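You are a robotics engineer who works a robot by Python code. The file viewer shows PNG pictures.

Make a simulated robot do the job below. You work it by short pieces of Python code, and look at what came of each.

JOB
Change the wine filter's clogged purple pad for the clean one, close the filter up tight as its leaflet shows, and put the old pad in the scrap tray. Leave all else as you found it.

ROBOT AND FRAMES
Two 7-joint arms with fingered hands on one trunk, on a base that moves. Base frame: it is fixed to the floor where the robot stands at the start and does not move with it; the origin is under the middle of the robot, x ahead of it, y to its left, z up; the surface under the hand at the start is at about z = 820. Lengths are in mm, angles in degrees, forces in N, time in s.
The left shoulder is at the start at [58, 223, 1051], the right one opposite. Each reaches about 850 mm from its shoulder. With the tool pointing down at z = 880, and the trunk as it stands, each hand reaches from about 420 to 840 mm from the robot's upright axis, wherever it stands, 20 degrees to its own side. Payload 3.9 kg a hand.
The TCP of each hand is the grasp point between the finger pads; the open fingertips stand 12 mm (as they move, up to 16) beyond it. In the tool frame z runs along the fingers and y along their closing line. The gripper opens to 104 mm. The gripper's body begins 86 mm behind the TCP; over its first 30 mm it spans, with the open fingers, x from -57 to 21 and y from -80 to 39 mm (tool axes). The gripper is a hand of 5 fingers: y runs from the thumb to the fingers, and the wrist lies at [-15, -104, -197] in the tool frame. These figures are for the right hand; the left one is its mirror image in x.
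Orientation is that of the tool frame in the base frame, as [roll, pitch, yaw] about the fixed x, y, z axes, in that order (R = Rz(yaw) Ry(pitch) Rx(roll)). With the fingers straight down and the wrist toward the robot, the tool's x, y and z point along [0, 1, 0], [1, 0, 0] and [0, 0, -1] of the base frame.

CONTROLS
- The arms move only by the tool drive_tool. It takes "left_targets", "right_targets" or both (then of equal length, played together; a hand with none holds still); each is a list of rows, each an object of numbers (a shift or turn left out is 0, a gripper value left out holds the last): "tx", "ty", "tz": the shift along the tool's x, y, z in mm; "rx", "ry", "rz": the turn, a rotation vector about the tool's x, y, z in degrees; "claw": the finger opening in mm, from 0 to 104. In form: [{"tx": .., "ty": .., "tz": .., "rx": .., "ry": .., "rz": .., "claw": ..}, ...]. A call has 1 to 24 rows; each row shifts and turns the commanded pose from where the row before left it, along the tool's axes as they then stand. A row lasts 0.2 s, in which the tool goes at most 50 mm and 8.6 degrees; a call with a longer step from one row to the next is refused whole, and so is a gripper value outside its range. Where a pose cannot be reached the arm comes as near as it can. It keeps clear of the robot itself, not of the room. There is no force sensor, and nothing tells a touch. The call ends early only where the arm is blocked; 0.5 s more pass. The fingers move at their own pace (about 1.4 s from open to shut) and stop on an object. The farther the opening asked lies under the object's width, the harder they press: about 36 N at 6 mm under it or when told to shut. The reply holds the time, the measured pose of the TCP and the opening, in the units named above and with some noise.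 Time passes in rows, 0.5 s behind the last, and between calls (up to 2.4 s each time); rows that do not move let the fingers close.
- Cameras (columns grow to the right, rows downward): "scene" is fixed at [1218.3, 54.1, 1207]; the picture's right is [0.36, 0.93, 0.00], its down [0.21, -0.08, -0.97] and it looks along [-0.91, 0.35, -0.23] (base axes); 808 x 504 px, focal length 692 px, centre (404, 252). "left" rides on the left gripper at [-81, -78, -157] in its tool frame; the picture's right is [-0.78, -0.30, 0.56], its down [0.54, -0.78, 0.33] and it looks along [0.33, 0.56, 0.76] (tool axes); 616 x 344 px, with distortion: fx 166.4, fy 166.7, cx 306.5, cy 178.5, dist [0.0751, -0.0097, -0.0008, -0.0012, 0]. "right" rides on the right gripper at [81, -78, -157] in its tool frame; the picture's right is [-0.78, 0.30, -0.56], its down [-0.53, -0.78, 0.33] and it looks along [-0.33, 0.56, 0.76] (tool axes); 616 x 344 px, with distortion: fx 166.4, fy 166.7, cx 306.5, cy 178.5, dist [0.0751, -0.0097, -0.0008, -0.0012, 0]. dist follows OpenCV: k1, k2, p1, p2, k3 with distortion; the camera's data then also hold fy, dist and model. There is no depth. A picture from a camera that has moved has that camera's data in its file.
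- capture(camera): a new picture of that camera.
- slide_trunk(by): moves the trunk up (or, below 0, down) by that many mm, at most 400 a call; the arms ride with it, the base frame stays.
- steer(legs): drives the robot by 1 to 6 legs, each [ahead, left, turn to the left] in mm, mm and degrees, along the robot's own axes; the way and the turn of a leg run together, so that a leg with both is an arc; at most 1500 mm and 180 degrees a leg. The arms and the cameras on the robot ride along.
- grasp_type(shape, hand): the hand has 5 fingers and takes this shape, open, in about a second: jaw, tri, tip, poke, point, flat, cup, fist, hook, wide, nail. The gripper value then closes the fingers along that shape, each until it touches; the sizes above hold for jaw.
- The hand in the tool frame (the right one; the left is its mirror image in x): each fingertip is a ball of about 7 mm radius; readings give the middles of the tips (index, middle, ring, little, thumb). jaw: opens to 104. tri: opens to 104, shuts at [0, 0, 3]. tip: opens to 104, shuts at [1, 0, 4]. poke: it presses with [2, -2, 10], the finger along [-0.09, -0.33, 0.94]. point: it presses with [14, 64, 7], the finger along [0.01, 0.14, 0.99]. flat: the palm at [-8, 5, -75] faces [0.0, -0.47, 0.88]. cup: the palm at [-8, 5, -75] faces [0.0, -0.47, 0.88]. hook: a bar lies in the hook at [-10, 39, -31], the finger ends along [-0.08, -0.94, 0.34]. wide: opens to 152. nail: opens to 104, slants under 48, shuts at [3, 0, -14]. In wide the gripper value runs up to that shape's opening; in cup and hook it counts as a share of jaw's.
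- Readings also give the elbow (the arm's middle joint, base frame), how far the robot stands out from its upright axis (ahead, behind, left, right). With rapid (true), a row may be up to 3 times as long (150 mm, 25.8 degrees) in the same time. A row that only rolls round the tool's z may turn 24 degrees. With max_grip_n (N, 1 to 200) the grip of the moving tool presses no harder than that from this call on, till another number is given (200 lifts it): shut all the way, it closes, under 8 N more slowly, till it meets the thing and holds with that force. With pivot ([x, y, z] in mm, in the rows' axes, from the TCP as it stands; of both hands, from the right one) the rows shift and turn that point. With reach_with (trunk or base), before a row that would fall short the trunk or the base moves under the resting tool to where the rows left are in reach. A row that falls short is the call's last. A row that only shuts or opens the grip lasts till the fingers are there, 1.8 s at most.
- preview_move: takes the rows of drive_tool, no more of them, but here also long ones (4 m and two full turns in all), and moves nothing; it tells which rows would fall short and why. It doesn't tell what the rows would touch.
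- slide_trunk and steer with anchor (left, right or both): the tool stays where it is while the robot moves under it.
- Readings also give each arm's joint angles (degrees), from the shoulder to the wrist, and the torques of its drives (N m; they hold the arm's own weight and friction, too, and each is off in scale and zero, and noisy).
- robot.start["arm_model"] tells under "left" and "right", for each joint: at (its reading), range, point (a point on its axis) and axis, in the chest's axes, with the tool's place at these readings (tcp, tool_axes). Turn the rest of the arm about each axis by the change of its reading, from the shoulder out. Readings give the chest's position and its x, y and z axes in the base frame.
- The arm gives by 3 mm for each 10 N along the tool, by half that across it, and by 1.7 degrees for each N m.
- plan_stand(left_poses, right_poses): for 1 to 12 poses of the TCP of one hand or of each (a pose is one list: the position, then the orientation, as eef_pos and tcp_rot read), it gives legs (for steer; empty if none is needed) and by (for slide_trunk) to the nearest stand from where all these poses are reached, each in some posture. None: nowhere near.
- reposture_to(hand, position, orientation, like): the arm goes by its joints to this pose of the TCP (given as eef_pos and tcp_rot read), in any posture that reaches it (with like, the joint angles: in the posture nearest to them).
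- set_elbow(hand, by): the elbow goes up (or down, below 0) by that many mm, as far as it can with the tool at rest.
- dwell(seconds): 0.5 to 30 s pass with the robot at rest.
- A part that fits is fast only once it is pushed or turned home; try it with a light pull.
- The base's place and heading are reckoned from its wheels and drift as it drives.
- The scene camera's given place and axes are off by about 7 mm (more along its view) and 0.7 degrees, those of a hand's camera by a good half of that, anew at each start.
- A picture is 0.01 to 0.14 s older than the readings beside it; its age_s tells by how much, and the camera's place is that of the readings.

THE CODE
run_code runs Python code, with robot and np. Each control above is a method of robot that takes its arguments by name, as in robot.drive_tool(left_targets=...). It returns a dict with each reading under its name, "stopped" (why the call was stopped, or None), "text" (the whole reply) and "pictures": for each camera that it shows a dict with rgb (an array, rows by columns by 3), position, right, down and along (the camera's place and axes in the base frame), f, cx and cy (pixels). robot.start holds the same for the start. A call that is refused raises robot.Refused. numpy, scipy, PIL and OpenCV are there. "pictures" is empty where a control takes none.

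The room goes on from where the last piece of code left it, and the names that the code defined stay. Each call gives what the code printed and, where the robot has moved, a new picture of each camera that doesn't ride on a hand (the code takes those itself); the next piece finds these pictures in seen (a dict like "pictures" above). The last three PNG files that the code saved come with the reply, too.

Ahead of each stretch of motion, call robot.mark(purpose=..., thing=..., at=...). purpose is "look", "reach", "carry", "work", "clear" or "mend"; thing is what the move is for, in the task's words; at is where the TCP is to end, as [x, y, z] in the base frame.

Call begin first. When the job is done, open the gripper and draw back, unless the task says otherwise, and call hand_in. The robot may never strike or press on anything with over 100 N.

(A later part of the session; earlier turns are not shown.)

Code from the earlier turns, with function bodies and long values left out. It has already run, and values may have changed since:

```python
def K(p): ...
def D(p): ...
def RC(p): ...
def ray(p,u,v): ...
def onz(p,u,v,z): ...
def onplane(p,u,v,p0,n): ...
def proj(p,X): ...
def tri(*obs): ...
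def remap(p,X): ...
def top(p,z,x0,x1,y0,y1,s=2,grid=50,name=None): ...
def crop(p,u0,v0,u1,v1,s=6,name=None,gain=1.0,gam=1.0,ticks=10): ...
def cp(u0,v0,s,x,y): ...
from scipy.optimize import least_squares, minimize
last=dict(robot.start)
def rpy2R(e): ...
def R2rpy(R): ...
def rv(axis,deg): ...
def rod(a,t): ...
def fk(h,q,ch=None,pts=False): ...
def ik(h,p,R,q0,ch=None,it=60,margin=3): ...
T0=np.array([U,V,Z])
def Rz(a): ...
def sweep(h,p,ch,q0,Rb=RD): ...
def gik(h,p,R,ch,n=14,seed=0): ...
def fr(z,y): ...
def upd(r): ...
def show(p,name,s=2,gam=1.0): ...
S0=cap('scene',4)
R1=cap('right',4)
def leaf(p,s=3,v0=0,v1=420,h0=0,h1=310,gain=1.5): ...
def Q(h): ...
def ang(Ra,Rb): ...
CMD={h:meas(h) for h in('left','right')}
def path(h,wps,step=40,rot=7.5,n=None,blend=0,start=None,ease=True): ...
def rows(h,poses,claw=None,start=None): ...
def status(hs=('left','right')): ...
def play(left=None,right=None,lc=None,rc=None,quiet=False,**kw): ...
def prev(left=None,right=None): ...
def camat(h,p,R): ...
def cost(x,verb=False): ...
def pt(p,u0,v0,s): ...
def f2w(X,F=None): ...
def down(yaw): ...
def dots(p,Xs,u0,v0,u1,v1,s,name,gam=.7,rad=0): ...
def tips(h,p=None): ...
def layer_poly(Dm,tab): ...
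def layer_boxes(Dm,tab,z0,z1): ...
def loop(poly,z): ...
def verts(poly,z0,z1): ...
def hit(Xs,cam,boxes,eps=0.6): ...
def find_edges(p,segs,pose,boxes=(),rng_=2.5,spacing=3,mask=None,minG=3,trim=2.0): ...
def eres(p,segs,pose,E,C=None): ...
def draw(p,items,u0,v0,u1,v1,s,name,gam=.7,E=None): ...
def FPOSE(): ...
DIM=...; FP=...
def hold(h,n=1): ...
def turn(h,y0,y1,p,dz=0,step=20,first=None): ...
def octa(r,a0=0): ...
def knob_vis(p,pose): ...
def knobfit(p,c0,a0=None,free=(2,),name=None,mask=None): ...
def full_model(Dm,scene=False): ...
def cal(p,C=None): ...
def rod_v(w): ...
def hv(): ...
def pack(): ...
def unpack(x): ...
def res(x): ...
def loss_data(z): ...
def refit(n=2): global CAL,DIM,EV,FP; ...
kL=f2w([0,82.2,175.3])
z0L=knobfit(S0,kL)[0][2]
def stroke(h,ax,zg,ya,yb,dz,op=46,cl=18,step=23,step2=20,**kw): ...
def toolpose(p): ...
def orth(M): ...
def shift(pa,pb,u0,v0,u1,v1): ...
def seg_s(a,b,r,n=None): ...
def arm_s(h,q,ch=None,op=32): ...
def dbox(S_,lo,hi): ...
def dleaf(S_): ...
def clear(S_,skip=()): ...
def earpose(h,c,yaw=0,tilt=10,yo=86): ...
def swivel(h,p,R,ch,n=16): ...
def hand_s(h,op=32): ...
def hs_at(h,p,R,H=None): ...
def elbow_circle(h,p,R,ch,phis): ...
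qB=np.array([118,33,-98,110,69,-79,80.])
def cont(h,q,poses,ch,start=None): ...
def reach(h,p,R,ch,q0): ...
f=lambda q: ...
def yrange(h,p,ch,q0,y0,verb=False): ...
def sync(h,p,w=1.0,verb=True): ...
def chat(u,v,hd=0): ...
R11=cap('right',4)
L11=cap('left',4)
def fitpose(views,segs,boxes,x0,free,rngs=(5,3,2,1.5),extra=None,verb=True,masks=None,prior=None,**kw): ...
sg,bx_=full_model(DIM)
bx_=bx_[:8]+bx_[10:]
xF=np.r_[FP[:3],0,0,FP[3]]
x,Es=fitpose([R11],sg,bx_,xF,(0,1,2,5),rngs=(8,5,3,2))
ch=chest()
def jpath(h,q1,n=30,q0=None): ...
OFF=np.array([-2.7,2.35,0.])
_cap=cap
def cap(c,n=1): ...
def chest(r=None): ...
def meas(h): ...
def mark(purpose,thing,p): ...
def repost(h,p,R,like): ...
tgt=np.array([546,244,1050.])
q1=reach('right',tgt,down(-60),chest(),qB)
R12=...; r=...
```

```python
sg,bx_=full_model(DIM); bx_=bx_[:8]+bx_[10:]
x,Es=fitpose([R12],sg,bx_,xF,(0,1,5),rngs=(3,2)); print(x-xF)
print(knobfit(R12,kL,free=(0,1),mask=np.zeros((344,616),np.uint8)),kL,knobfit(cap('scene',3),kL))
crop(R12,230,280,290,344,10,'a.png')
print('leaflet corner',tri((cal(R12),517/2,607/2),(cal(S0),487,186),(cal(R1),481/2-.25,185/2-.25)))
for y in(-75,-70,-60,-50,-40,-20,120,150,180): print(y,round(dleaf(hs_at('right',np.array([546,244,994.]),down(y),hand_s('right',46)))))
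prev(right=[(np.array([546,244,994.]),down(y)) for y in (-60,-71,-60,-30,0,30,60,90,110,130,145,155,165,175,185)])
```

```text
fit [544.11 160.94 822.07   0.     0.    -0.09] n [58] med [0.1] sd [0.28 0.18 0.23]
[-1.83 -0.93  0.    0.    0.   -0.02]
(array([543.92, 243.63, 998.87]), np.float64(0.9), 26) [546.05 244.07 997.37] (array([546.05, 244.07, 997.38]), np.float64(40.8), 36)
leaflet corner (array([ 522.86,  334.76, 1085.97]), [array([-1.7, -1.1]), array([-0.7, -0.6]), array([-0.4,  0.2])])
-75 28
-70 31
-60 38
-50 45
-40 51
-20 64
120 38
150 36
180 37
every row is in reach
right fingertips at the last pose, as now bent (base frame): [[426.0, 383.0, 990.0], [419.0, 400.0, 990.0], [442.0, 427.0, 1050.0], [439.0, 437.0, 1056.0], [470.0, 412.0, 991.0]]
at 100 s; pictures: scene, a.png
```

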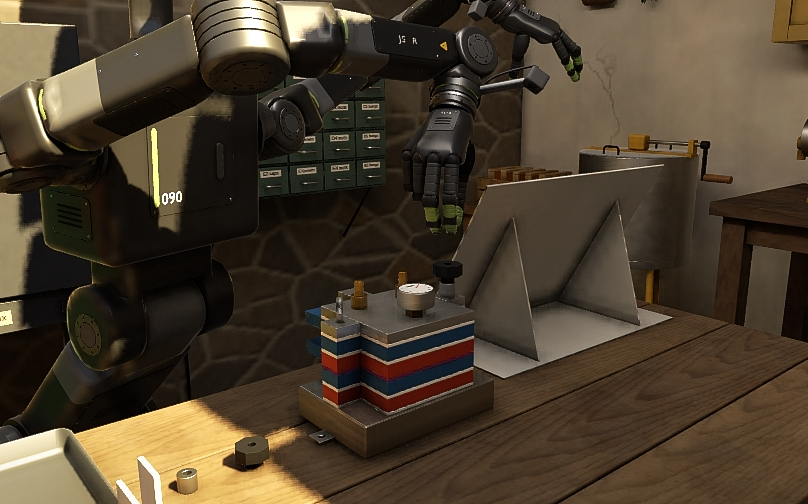

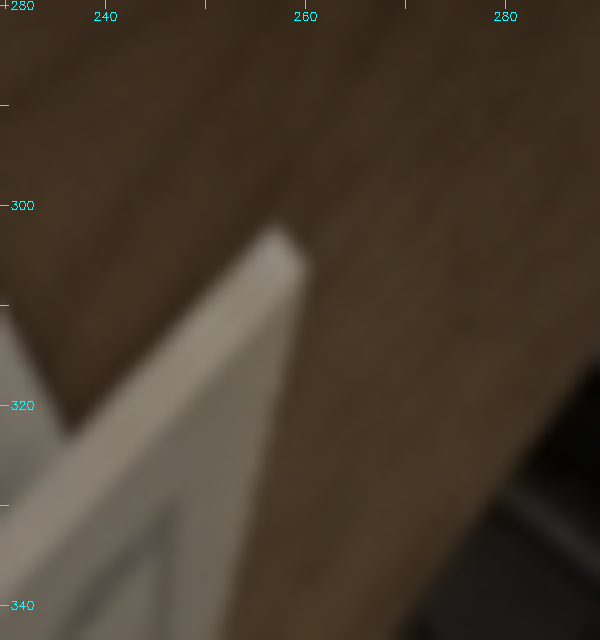

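```python
OFF=OFF+[0.9,0.45,0]; CMD['right']=(CMD['right'][0]+[.9,.45,0],CMD['right'][1]); CMD['left']=(CMD['left'][0]+[.9,.45,0],CMD['left'][1])
LBc=np.array([371.,335,824])
axL=np.array([545.4,243.8]); gL=np.r_[axL,993.4]
pl=path('right',[(gL+[0,0,25],down(-69)),(gL,down(-71))],step=22)
r=play(right=pl,rc=48,max_grip_n=200)
Rx=cap('right',2); sync('right',Rx); 
x,Es=fitpose([Rx],sg,bx_,xF,(0,1,5),rngs=(3,2)); print(x-xF)
r=play(right=[(gL,down(-71))]*2,rc=[None,14]); print(r['right_fingertips'])
Sx=cap('scene',2); crop(Sx,400,200,510,320,8,'a.png',gam=.6)
```

```text
right at [544.55 243.   992.2 ] err [-0.85 -0.8  -1.2 ] rot err [ 0.09  0.03 -0.1 ] grip 46.8 q [ 111.  -17. -110.   54.  102. -114.  152.] tq [12.47, 3.08, 5.7, -3.08, -0.45, -0.53, 0.03]
sync right [-0.06 -0.78 -1.64] cam-meas [ 0.78  0.02 -0.44] rot [-0.04  0.11 -0.14]
fit [545.84 162.09 822.07   0.     0.     0.07] n [77] med [0.12] sd [0.19 0.17 0.17]
[-0.09  0.22  0.    0.    0.    0.15]
right at [545.28 244.55 994.2 ] err [-0.12  0.75  0.8 ] rot err [-0. -0. -0.] grip 23.5 q [ 111.  -18. -110.   53.  102. -114.  152.] tq [12.8, 4.01, 4.82, -3.11, 0.02, -0.8, -0.04]
[[11.8, 19.6, 3.8], [-10.8, 21.6, 4.1], [-25.0, -7.0, -60.9], [-36.1, -7.0, -67.0], [-0.9, -19.9, 2.0]]
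at 102 s; pictures: scene, a.png
```

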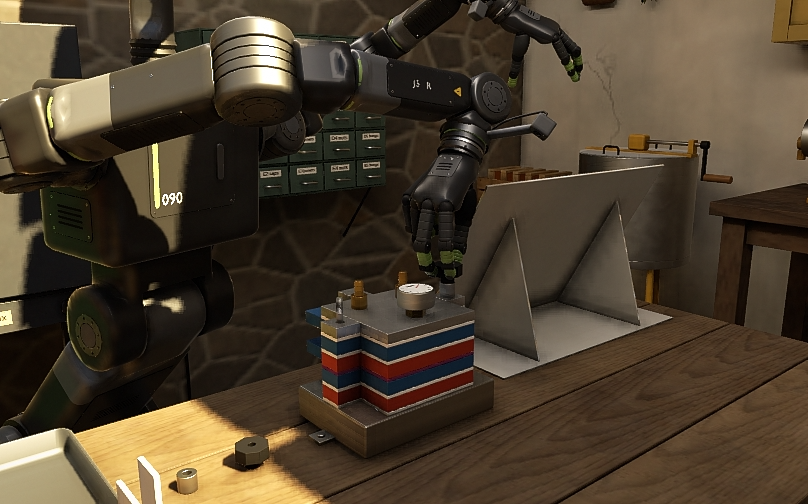

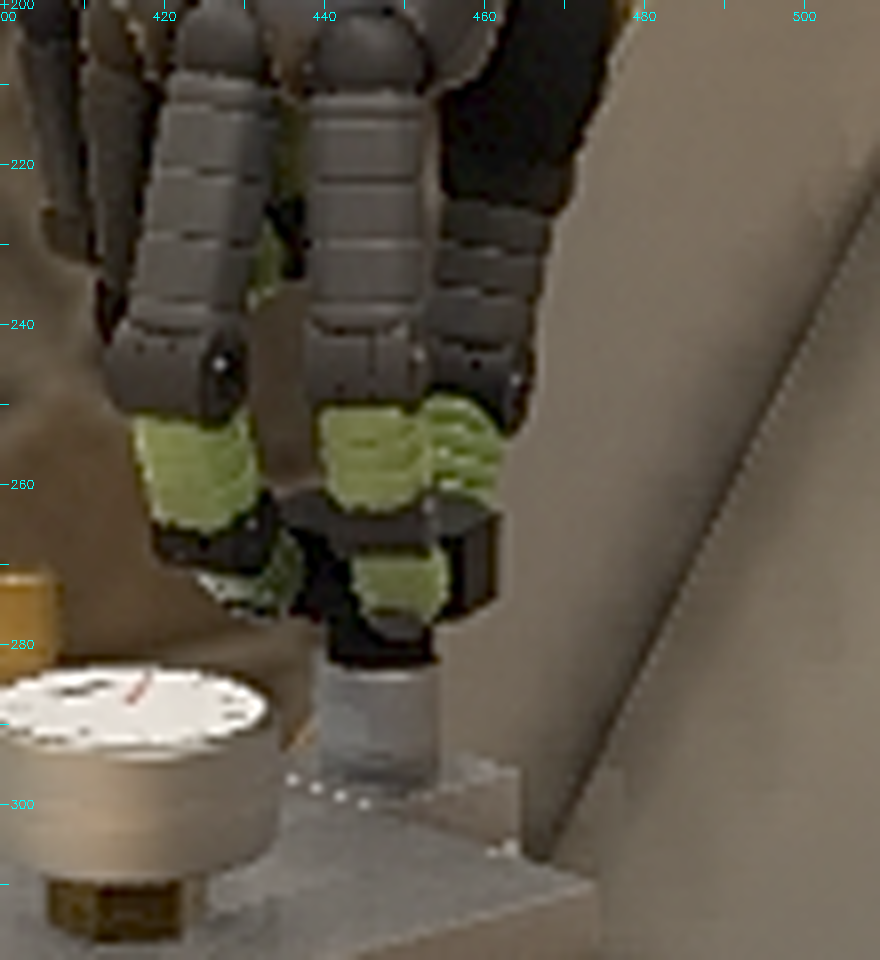

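```python
mark('work','left knob',gL)
pl=[(gL,down(y)) for y in (-67,-59,-48)]+turn('right',-48,172,gL,dz=.8,step=18)
r=play(right=pl); print(r['t'],r['right_fingertips'],r['right_elbow'])
Sx=cap('scene',3); Rx=cap('right',3); print(toolpose(Rx)[0]); k_=knobfit(Sx,kL+[0,0,.8],name='a.png'); print(k_); HL=[k_[0][2]-z0L]; show(Rx,'b.png',gam=.8)
x,Es=fitpose([Rx],sg,bx_,xF,(0,1,5),rngs=(3,2)); print(x-xF)
```

```text
right at [545.37 243.88 994.6 ] err [-0.03  0.08  0.4 ] rot err [0.24 0.27 0.1 ] grip 23.1 q [  98.   -5.  -87.   39.  127. -106. -103.] tq [15.35, 0.74, 6.11, -1.07, 0.58, 0.05, 0.01]
106.3 [[4.0, 21.3, 3.9], [-11.0, 17.9, 3.2], [-24.6, -4.0, -66.3], [-37.3, -5.1, -71.4], [-2.0, -21.1, 1.6]] [477.2, 136.6, 1163.1]
[545.1  245.49 996.02]
(array([546.05, 244.07, 998.37]), np.float64(18.3), 27)
fit [545.13 162.81 822.07   0.     0.     0.15] n [307] med [0.27] sd [0.06 0.08 0.05]
[-0.81  0.94  0.    0.    0.    0.23]
at 106 s; pictures: scene, a.png, b.png
```

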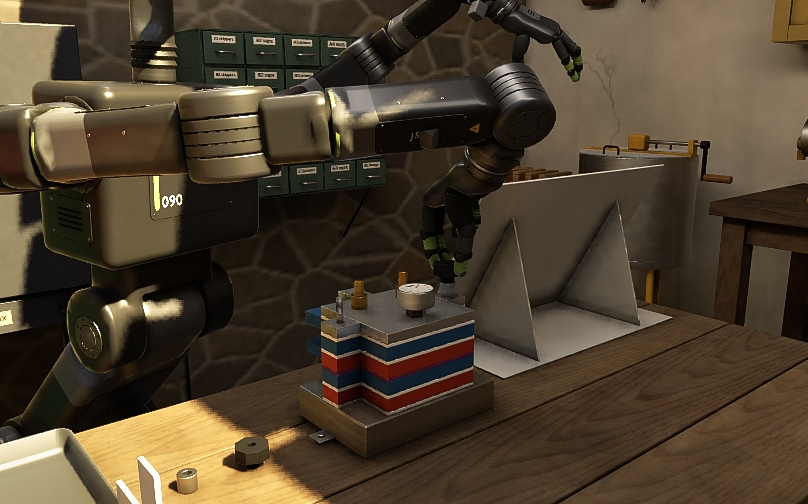

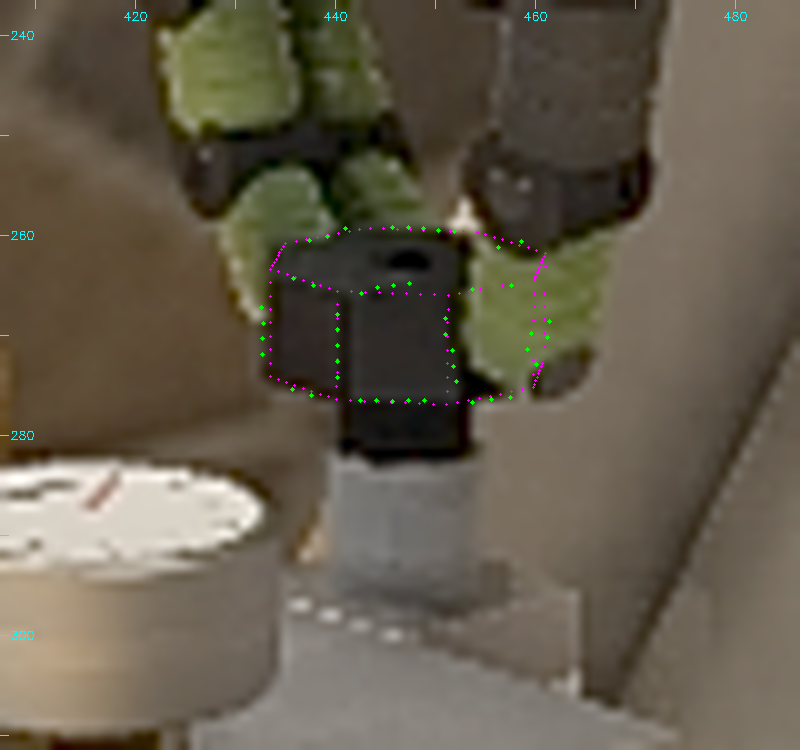

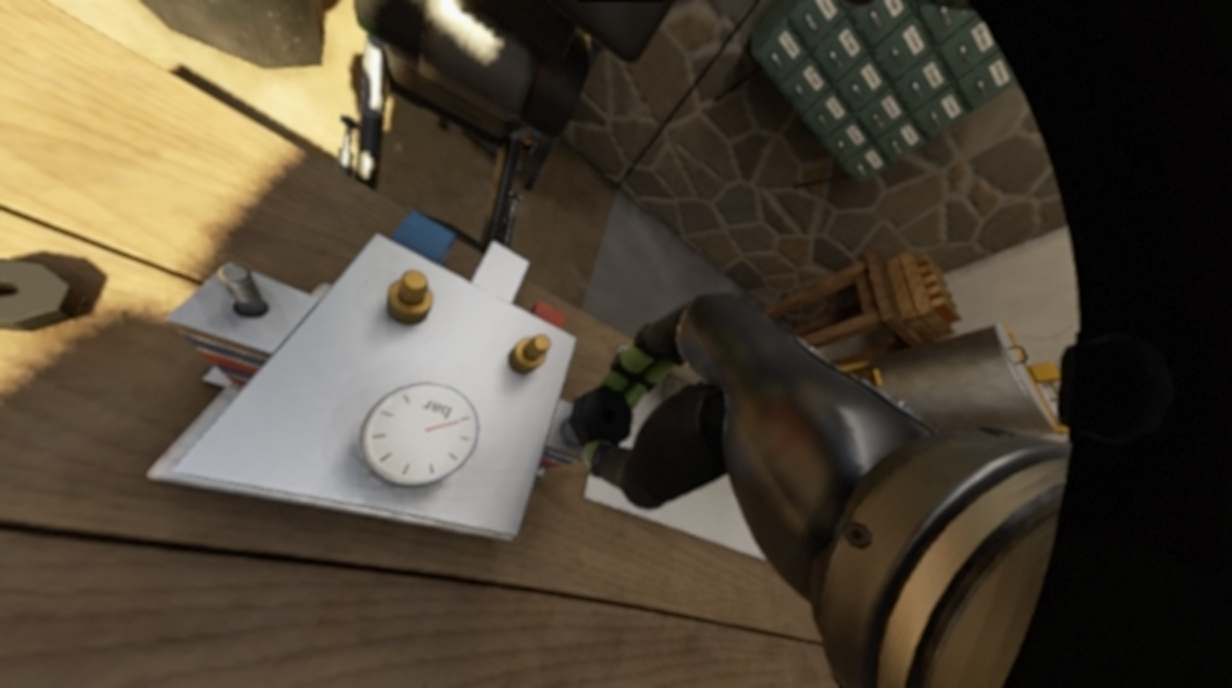

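```python
def stroke(h,ax,zg,ya,yb,dz,y0,op=46,cl=16,step=23,step2=20,**kw):
    p0,R0=CMD[h]; g=np.r_[ax,zg]
    back=turn(h,y0,ya,p0,step=step); back=[(p0+(g-p0)*(i+1)/len(back),R) for i,(p,R) in enumerate(back)]
    fw=turn(h,ya,yb,g,dz=dz,step=step2)
    play(**{h:[CMD[h]]+back,h[0]+'c':[op]},quiet=True,**kw)
    Rx=cap(h,1); e=toolpose(Rx)[0]-CMD[h][0]; CMD[h]=(CMD[h][0]+(e if np.linalg.norm(e)>1.0 else 0)*.8,CMD[h][1])
    return play(**{h:[back[-1],back[-1]]+fw,h[0]+'c':[None,cl]} if np.linalg.norm(e)>1.0 else {h:[back[-1]]+fw,h[0]+'c':[cl]},quiet=True),e
y0=172; rise=243/360*1.25
for i in range(5):
    r,e=stroke('right',axL,993.2+rise,-71,125,1.0 if i<4 else 2.5,y0); y0=125; rise+=196/360*1.25
    Sx=cap('scene',3); k_=knobfit(Sx,kL+[0,0,rise],name='a.png'); HL.append(k_[0][2]-z0L); print(r['t'],e,k_[1:],round(rise,2),np.array(HL),r['right_fingertips'][:2],r['right_fingertips'][4]); status(['right'])
    if abs(HL[-1]-rise)>1.0: break
```

```text
114.3 [0.56 0.96 2.6 ] (np.float64(42.9), 26) 1.52 [1.03 1.39] [[9.6, 19.0, 4.2], [-9.5, 19.9, 4.2]] [1.1, -22.3, 3.1]
right at [545.15 242.59 993.8 ] err [-0.25 -1.21 -1.24] rot err [-0.  -0.   0.1] grip 21.2 q [ 91.  14. -79.  72. 113. -75. -51.] tq [13.76, -1.94, 10.12, -0.37, 0.56, 1.11, 0.01]
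121.5 [ 0.2  -0.04  0.3 ] (np.float64(29.3), 28) 2.2 [1.03 1.39 2.31] [[9.2, 20.2, 4.8], [-10.1, 20.3, 3.7]] [3.3, -21.6, 2.5]
right at [545.75 243.13 996.5 ] err [ 0.35 -0.67  0.78] rot err [ 0.28 -0.05  0.2 ] grip 23.3 q [ 91.  14. -80.  72. 114. -74. -51.] tq [14.14, -0.73, 9.69, -1.03, 0.25, 1.03, -0.11]
129.1 [0.91 0.89 0.78] (np.float64(10.2), 26) 2.89 [1.03 1.39 2.31 2.94] [[11.2, 20.9, 4.4], [-9.2, 18.3, 2.5]] [1.8, -22.3, 3.1]
right at [547.77 245.41 995.5 ] err [ 2.37  1.61 -0.9 ] rot err [ 0.37 -0.35 -0.1 ] grip 21.6 q [ 89.  14. -79.  72. 112. -74. -52.] tq [13.26, -1.43, 9.57, 3.32, 2.14, -0.31, 0.17]
136.5 [-0.25  0.67  2.  ] (np.float64(35.4), 26) 3.57 [1.03 1.39 2.31 2.94 3.72] [[10.5, 18.9, 4.2], [-11.3, 20.7, 3.0]] [0.3, -22.5, 2.6]
right at [544.81 240.91 995.5 ] err [-0.59 -2.89 -1.59] rot err [ 0.11 -0.16 -0.1 ] grip 23.2 q [ 90.  14. -81.  72. 114. -73. -52.] tq [14.16, -0.37, 8.66, -0.19, 0.27, 0.92, 0.02]
143.7 [-0.04 -0.42 -0.74] (np.float64(26.1), 31) 4.25 [1.03 1.39 2.31 2.94 3.72 3.93] [[7.1, 20.7, 3.5], [-6.9, 21.6, 4.9]] [-1.0, -21.9, 3.6]
right at [546.29 243.79 996.9 ] err [ 0.89 -0.01 -2.37] rot err [ 0.53 -0.24  0.  ] grip 23.6 q [ 90.  14. -81.  72. 113. -73. -53.] tq [13.56, -1.22, 9.55, 2.45, 2.04, -0.32, 0.2]
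at 144 s; pictures: scene, a.png
```

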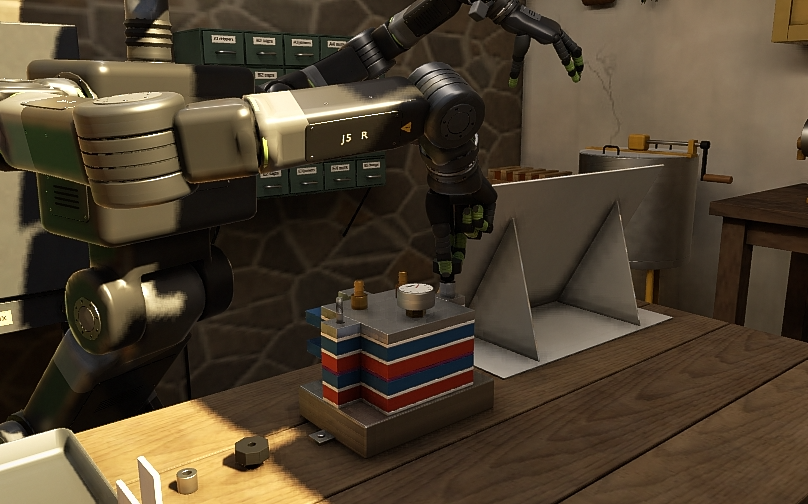

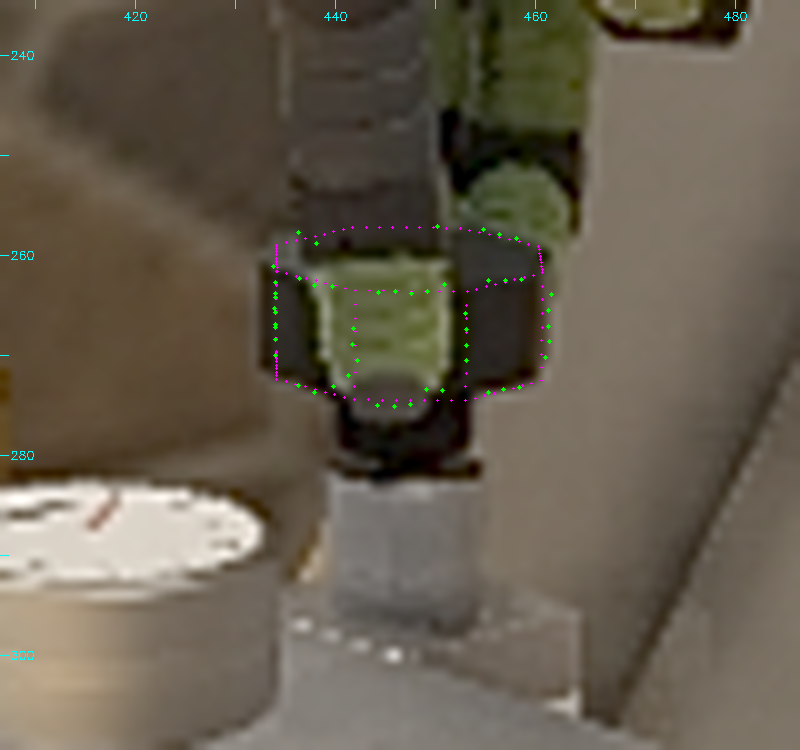

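```python
for i in range(2):
    r,e=stroke('right',axL,993.2+rise,-71,125,3.0,125); rise+=196/360*1.25
    Sx=cap('scene',4); k_=knobfit(Sx,kL+[0,0,rise+.5],name='a.png'); HL.append(k_[0][2]-z0L); print(r['t'],e,k_[1:],round(rise,2),np.array(HL),r['right_fingertips'][:2],r['right_fingertips'][4]); status(['right'])
    if abs(HL[-1]-rise)>0.8: break
crop(Sx,410,235,490,310,10,'b.png',gam=.6); print(last['chest position'],last['trunk travel left (down, up)'])
```

```text
151.7 [-0.22 -1.   -1.53] (np.float64(14.0), 27) 4.93 [1.03 1.39 2.31 2.94 3.72 3.93 4.94] [[9.7, 18.9, 4.0], [-8.9, 19.8, 3.8]] [-2.3, -21.6, 3.1]
right at [546.04 243.35 998.3 ] err [ 0.64 -0.45 -2.15] rot err [ 0.28 -0.05 -0.2 ] grip 20.2 q [ 89.  14. -80.  72. 112. -73. -52.] tq [14.9, -0.38, 11.23, 2.53, 1.89, 0.15, 0.14]
159.1 [-0.13  2.04  0.16] (np.float64(41.6), 30) 5.61 [1.03 1.39 2.31 2.94 3.72 3.93 4.94 8.96] [[9.5, 20.5, 3.8], [-3.7, 19.0, 4.4]] [2.5, -22.7, 2.8]
right at [ 546.07  243.13 1000.6 ] err [ 0.67 -0.67 -0.53] rot err [ 0.56 -0.46 -0.1 ] grip 22.2 q [ 90.  14. -80.  72. 113. -73. -52.] tq [12.88, 1.61, 7.63, 0.61, 0.76, -0.95, 0.19]
[76.7, 62.1, 1174.5] [-290.0, 102.0]
at 159 s; pictures: scene, a.png, b.png
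```

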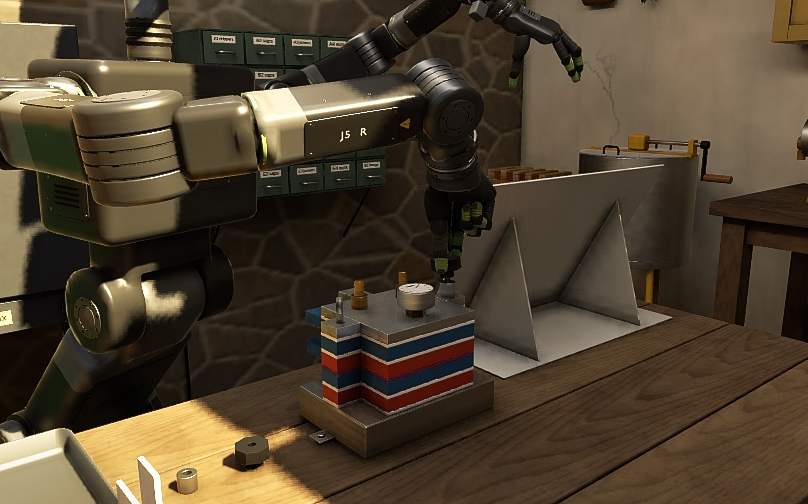

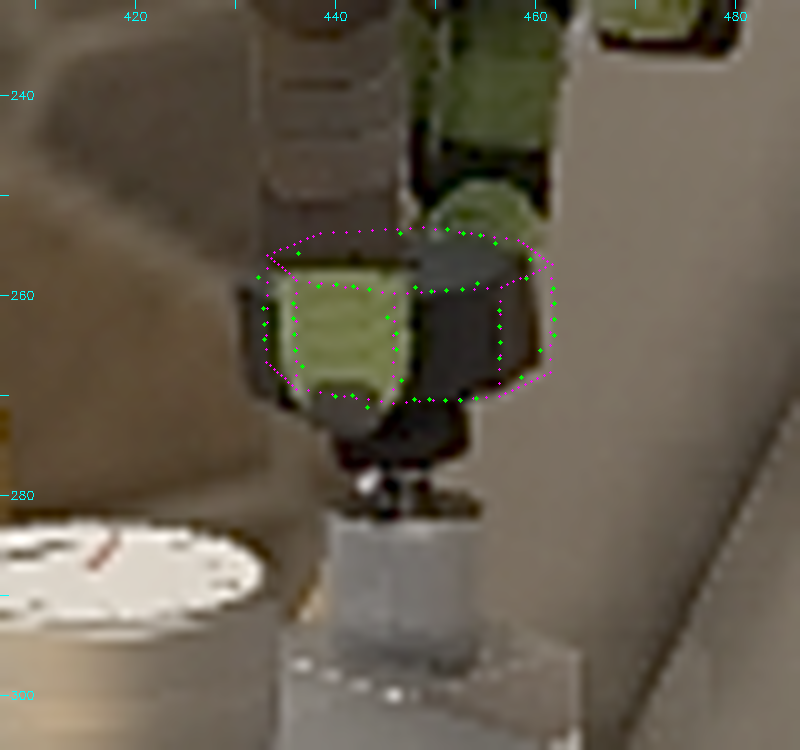

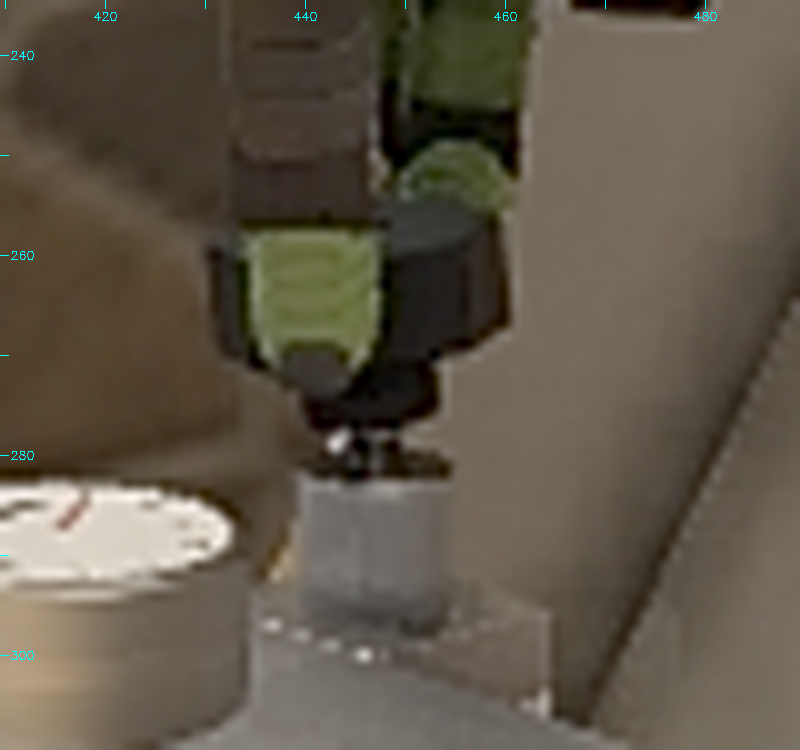

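```python
PKL=np.array([617,-32,839.]); mark('carry','left knob',PKL)
p,R=CMD['right']
pl=[(p+[0,0,z],R) for z in(4,12)]; pl+=path('right',[(p+[0,0,45],down(115)),([590,40,1035],down(60)),([617,-32,960],down(45)),(PKL+[0,0,14],down(45))],blend=35,start=pl[-1])
prev(right=pl); r=play(right=pl); print(r['right_fingertips'])
Rx=cap('right',3); Sx=cap('scene',4); sync('right',Rx); u_,v_=proj(cal(Sx),CMD['right'][0]).astype(int); crop(Sx,u_-50,v_-50,u_+50,min(504,v_+45),9,'a.png',gam=.6); crop(Rx,260,160,350,250,9,'b.png',gam=.7)
```

```text
every row is in reach
right fingertips at the last pose, as now bent (base frame): [[599.0, 181.0, 849.0], [611.0, 173.0, 849.0], [619.0, 143.0, 919.0], [630.0, 137.0, 924.0], [586.0, 139.0, 850.0]]
right at [617.02 -34.7  852.8 ] err [ 0.02 -2.7  -0.2 ] rot err [-0.07  0.07  0.1 ] grip 22.8 q [  81.   63. -100.  113.   55.  -42.   38.] tq [9.17, 1.69, 8.95, 1.22, -0.43, 0.41, 0.01]
[[7.7, 15.5, 3.5], [-12.0, 19.7, 4.4], [-25.5, -3.5, -65.8], [-37.2, -5.1, -70.8], [1.1, -21.3, 1.3]]
sync right [-0.77 -1.47 -0.15] cam-meas [-0.79  1.23  0.05] rot [-0.08  0.03  0.1 ]
at 164 s; pictures: scene, a.png, b.png
```

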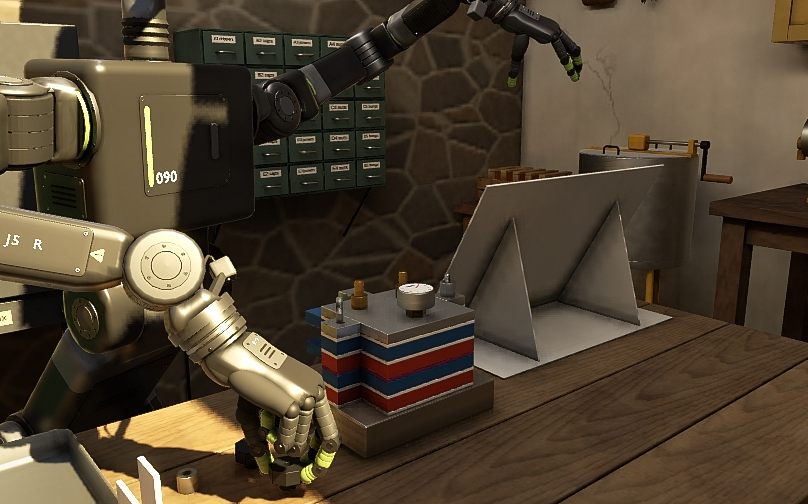

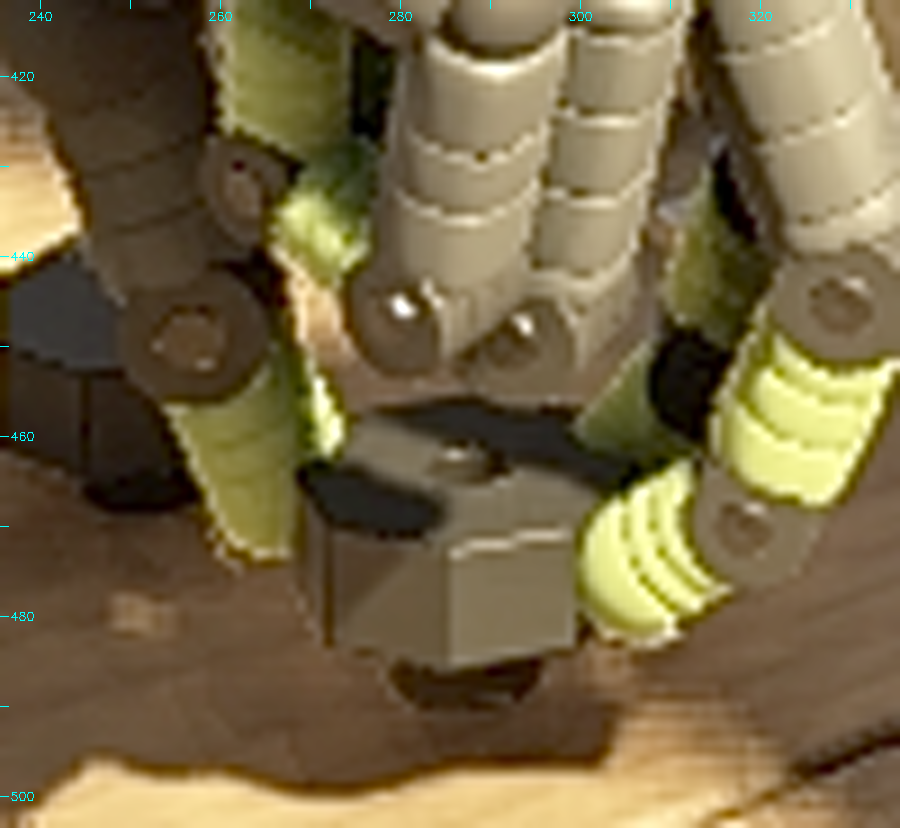

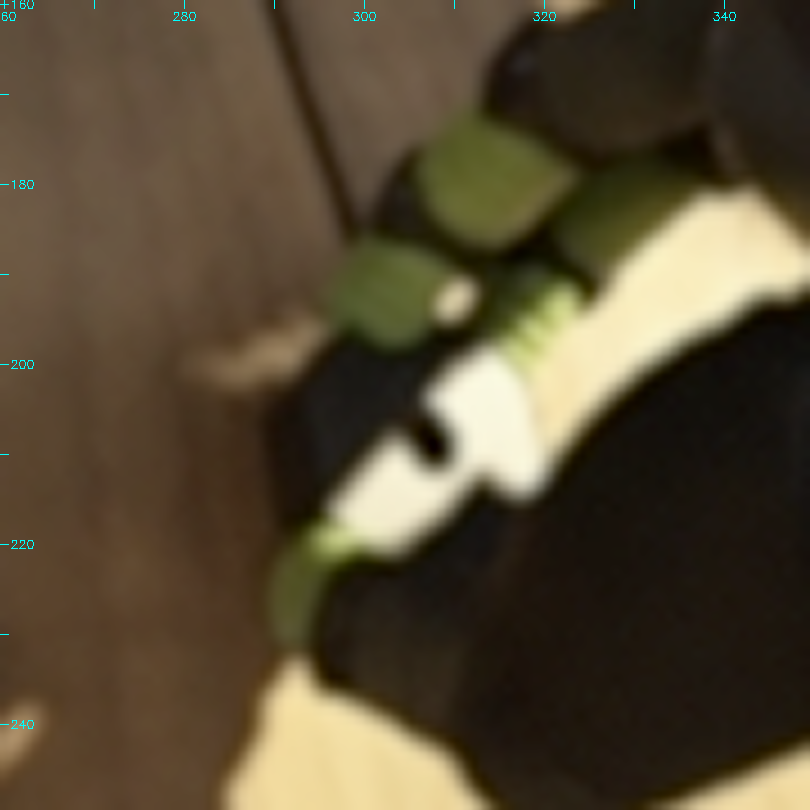

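```python
p=CMD['right'][0]
r=play(right=[(np.r_[p[:2],z],down(45)) for z in(846,841.5,839.3)])
mark('clear','left knob',np.r_[p[:2],880])
r=play(right=[CMD['right']]+[(np.r_[p[:2],z],down(45)) for z in(848,875,915)],rc=[48])
Rx=cap('right',3); Sx=cap('scene',4); sync('right',Rx); crop(Sx,160,410,340,504,6,'a.png',gam=.7)
```

```text
right at [617.72 -35.14 842.1 ] err [ 1.49 -1.67  2.8 ] rot err [ 0.  -0.   0.1] grip 22.8 q [ 80.  63. -99. 113.  54. -42.  38.] tq [7.72, 2.33, 7.62, 1.13, -0.19, 0.19, -0.03]
right at [616.04 -32.9  915.5 ] err [-0.2   0.57  0.5 ] rot err [-0.07 -0.07  0.1 ] grip 48.0 q [ 88.  65. -94. 117.  65. -51.  33.] tq [8.59, 0.57, 8.97, 0.32, -0.29, 0.48, 0.07]
sync right [-0.22  1.15  1.66] cam-meas [-0.03  0.58  1.16] rot [-0.06  0.07 -0.  ]
at 167 s; pictures: scene, a.png
```

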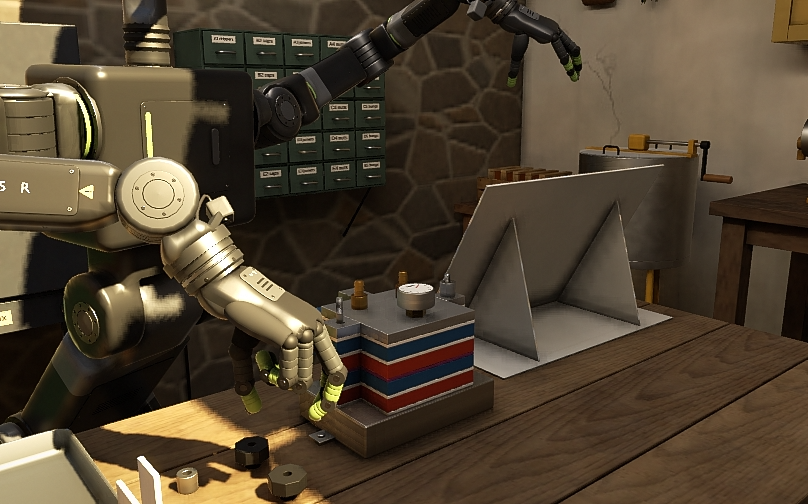

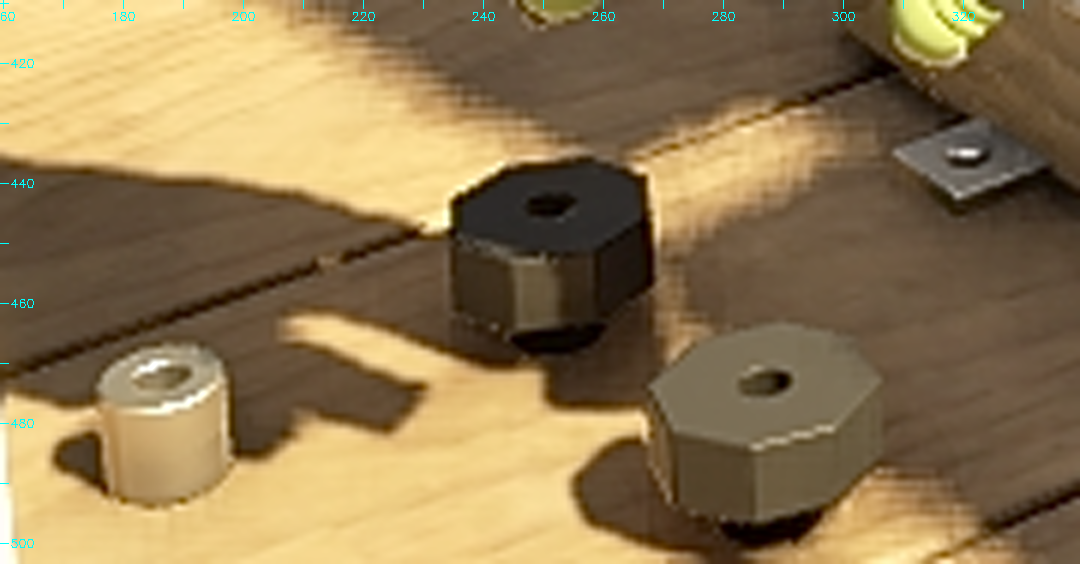

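```python
gS=np.array([545.7,244,968.8]); mark('reach','left sleeve',gS)
pl=path('right',[([612,-15,1022],down(35)),(gS+[0,0,50],down(12)),(gS,down(12))],blend=25,step=38)
r=play(right=pl,rc=38); Rx=cap('right',2); sync('right',Rx)
sg,bx_=full_model(DIM); bx_=bx_[:6]+bx_[10:]
r=play(right=[(gS,down(12))]*2,rc=[None,8],max_grip_n=16); print(r['right_fingertips'])
PSL=np.array([615,-108,833.3]); mark('carry','left sleeve',PSL)
r=play(right=[(gS+[0,0,z],down(12)) for z in(4,12,24,42)]); print(r['right_fingertips'])
Rx=cap('right',3); Sx=cap('scene',4); sync('right',Rx); crop(Sx,400,210,500,320,8,'a.png',gam=.6); crop(Rx,250,160,350,260,8,'b.png',gam=.6)
```

```text
right at [548.86 241.36 969.2 ] err [ 3.16 -2.64  0.4 ] rot err [-0.12  0.08  0.1 ] grip 36.7 q [ 98.   9. -93.  98.  58. -90.  96.] tq [12.11, 0.8, 9.03, -0.45, -0.92, -0.14, 0.09]
sync right [ 2.31 -1.8   1.1 ] cam-meas [-0.84  0.84  0.7 ] rot [-0.12  0.08 -0.04]
right at [546.95 243.26 968.6 ] err [ 1.25 -0.74 -0.2 ] rot err [-0.14  0.17  0.1 ] grip 12.1 q [ 98.   8. -94.  98.  58. -90.  96.] tq [12.62, 1.67, 8.87, -1.52, -1.05, -0.13, 0.12]
[[8.7, 11.0, 3.4], [-9.2, 11.2, 2.8], [-24.8, -6.3, -59.7], [-36.1, -7.6, -65.3], [-0.8, -14.6, 2.2]]
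right at [ 546.07  242.18 1009.5 ] err [ 0.37 -1.82 -1.3 ] rot err [-0.14  0.17  0.1 ] grip 11.5 q [101.   8. -90.  97.  62. -93.  94.] tq [13.09, 0.27, 9.24, -0.89, -0.8, -0.18, 0.08]
[[8.7, 11.0, 3.4], [-8.4, 12.4, 3.5], [-27.0, -5.0, -65.4], [-36.8, -5.9, -69.3], [-0.8, -14.6, 2.2]]
sync right [ 1.39 -0.53 -1.12] cam-meas [1.01 1.3  0.18] rot [-0.17  0.13 -0.06]
at 173 s; pictures: scene, a.png, b.png
```

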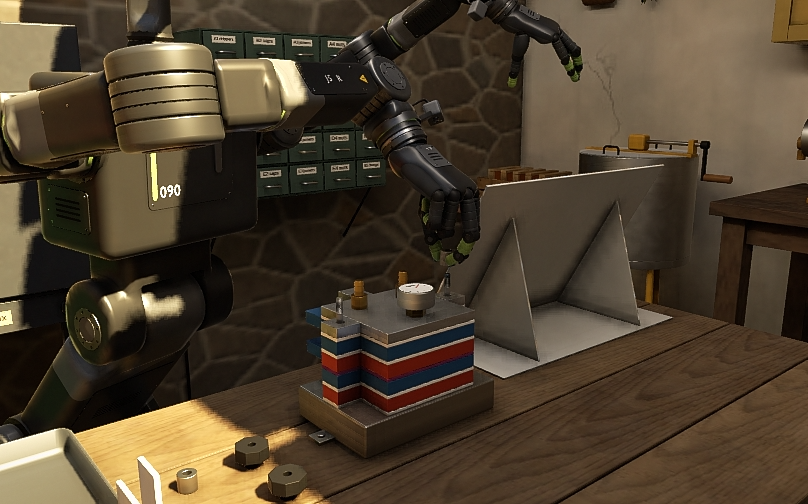

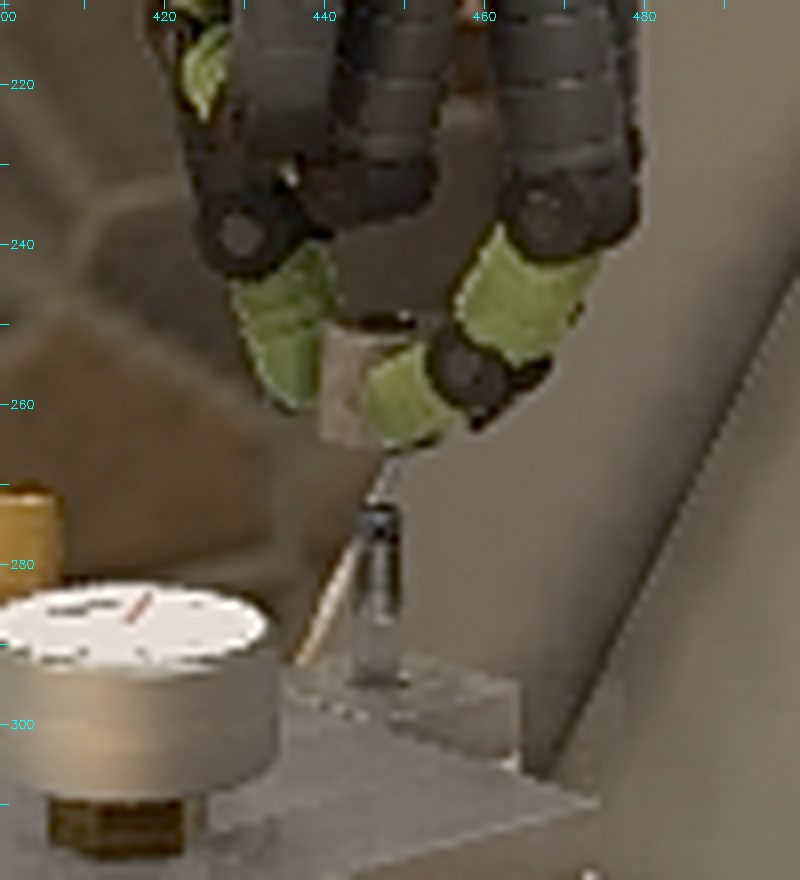

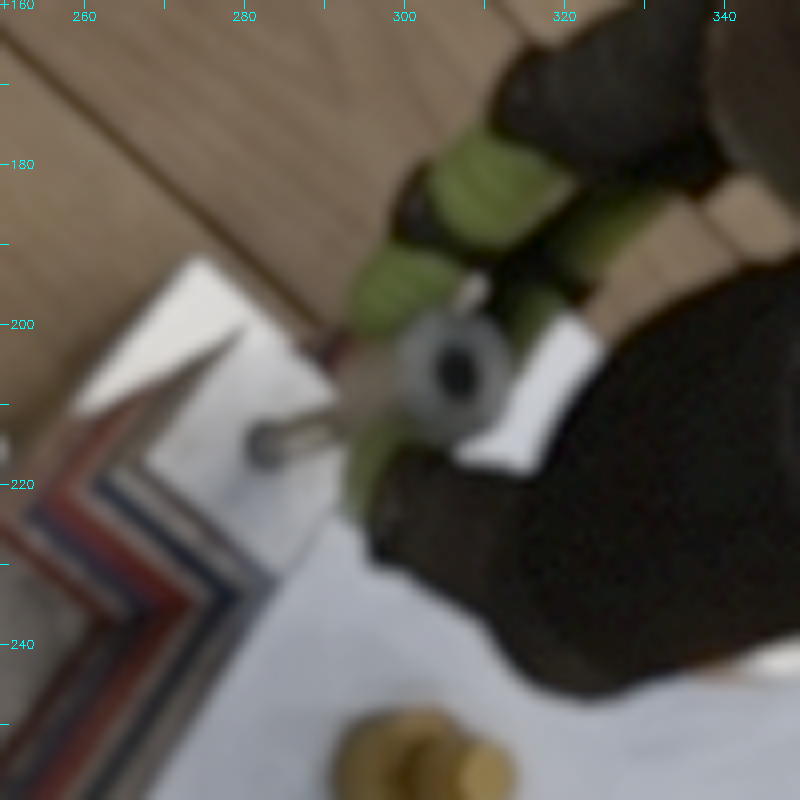

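```python
pl=path('right',[([555,215,1026],down(12)),([615,-90,1015],down(30)),(PSL+[0,0,16],down(30))],blend=45)
r=play(right=pl); Rx=cap('right',1); sync('right',Rx)
r=play(right=[(PSL+[0,0,z],down(30)) for z in(6,0)]); Rx=cap('right',1); tz=toolpose(Rx)[0]; print(tz)
mark('clear','left sleeve',PSL+[0,0,80]); p=CMD['right'][0]
assert tz[2]<834.3
r=play(right=[CMD['right']]+[(p+[0,0,z],down(30)) for z in(8,35,75)],rc=[36])
R13=cap('right',4); S13=cap('scene',4); sync('right',R13); show(R13,'a.png')
```

```text
right at [ 612.8  -109.56  850.9 ] err [-2.2  -1.56  1.6 ] rot err [-0.   0.  -0.1] grip 11.6 q [ 80.  75. -98. 120.  48. -47.  50.] tq [7.05, 2.78, 9.0, 1.12, -0.53, 0.38, 0.05]
sync right [-1.26  0.54  1.77] cam-meas [0.94 2.1  0.17] rot [-0.03  0.08 -0.  ]
right at [ 613.05 -108.8   832.2 ] err [-1.95 -0.8  -1.1 ] rot err [-0.   0.  -0.1] grip 11.8 q [ 80.  75. -99. 120.  47. -45.  51.] tq [6.49, 2.97, 7.94, 1.46, -0.5, 0.4, 0.07]
[ 614.44 -108.56  832.64]
right at [ 613.94 -108.36  906.3 ] err [-1.06 -0.36 -2.  ] rot err [-0.   0.  -0.1] grip 38.8 q [ 88.  77. -93. 123.  59. -54.  44.] tq [7.53, 1.15, 9.18, 0.13, -0.39, 0.3, 0.02]
sync right [ 0.4   3.42 -1.75] cam-meas [1.46 3.78 0.25] rot [-0.1   0.   -0.06]
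at 181 s; pictures: scene, a.png
```

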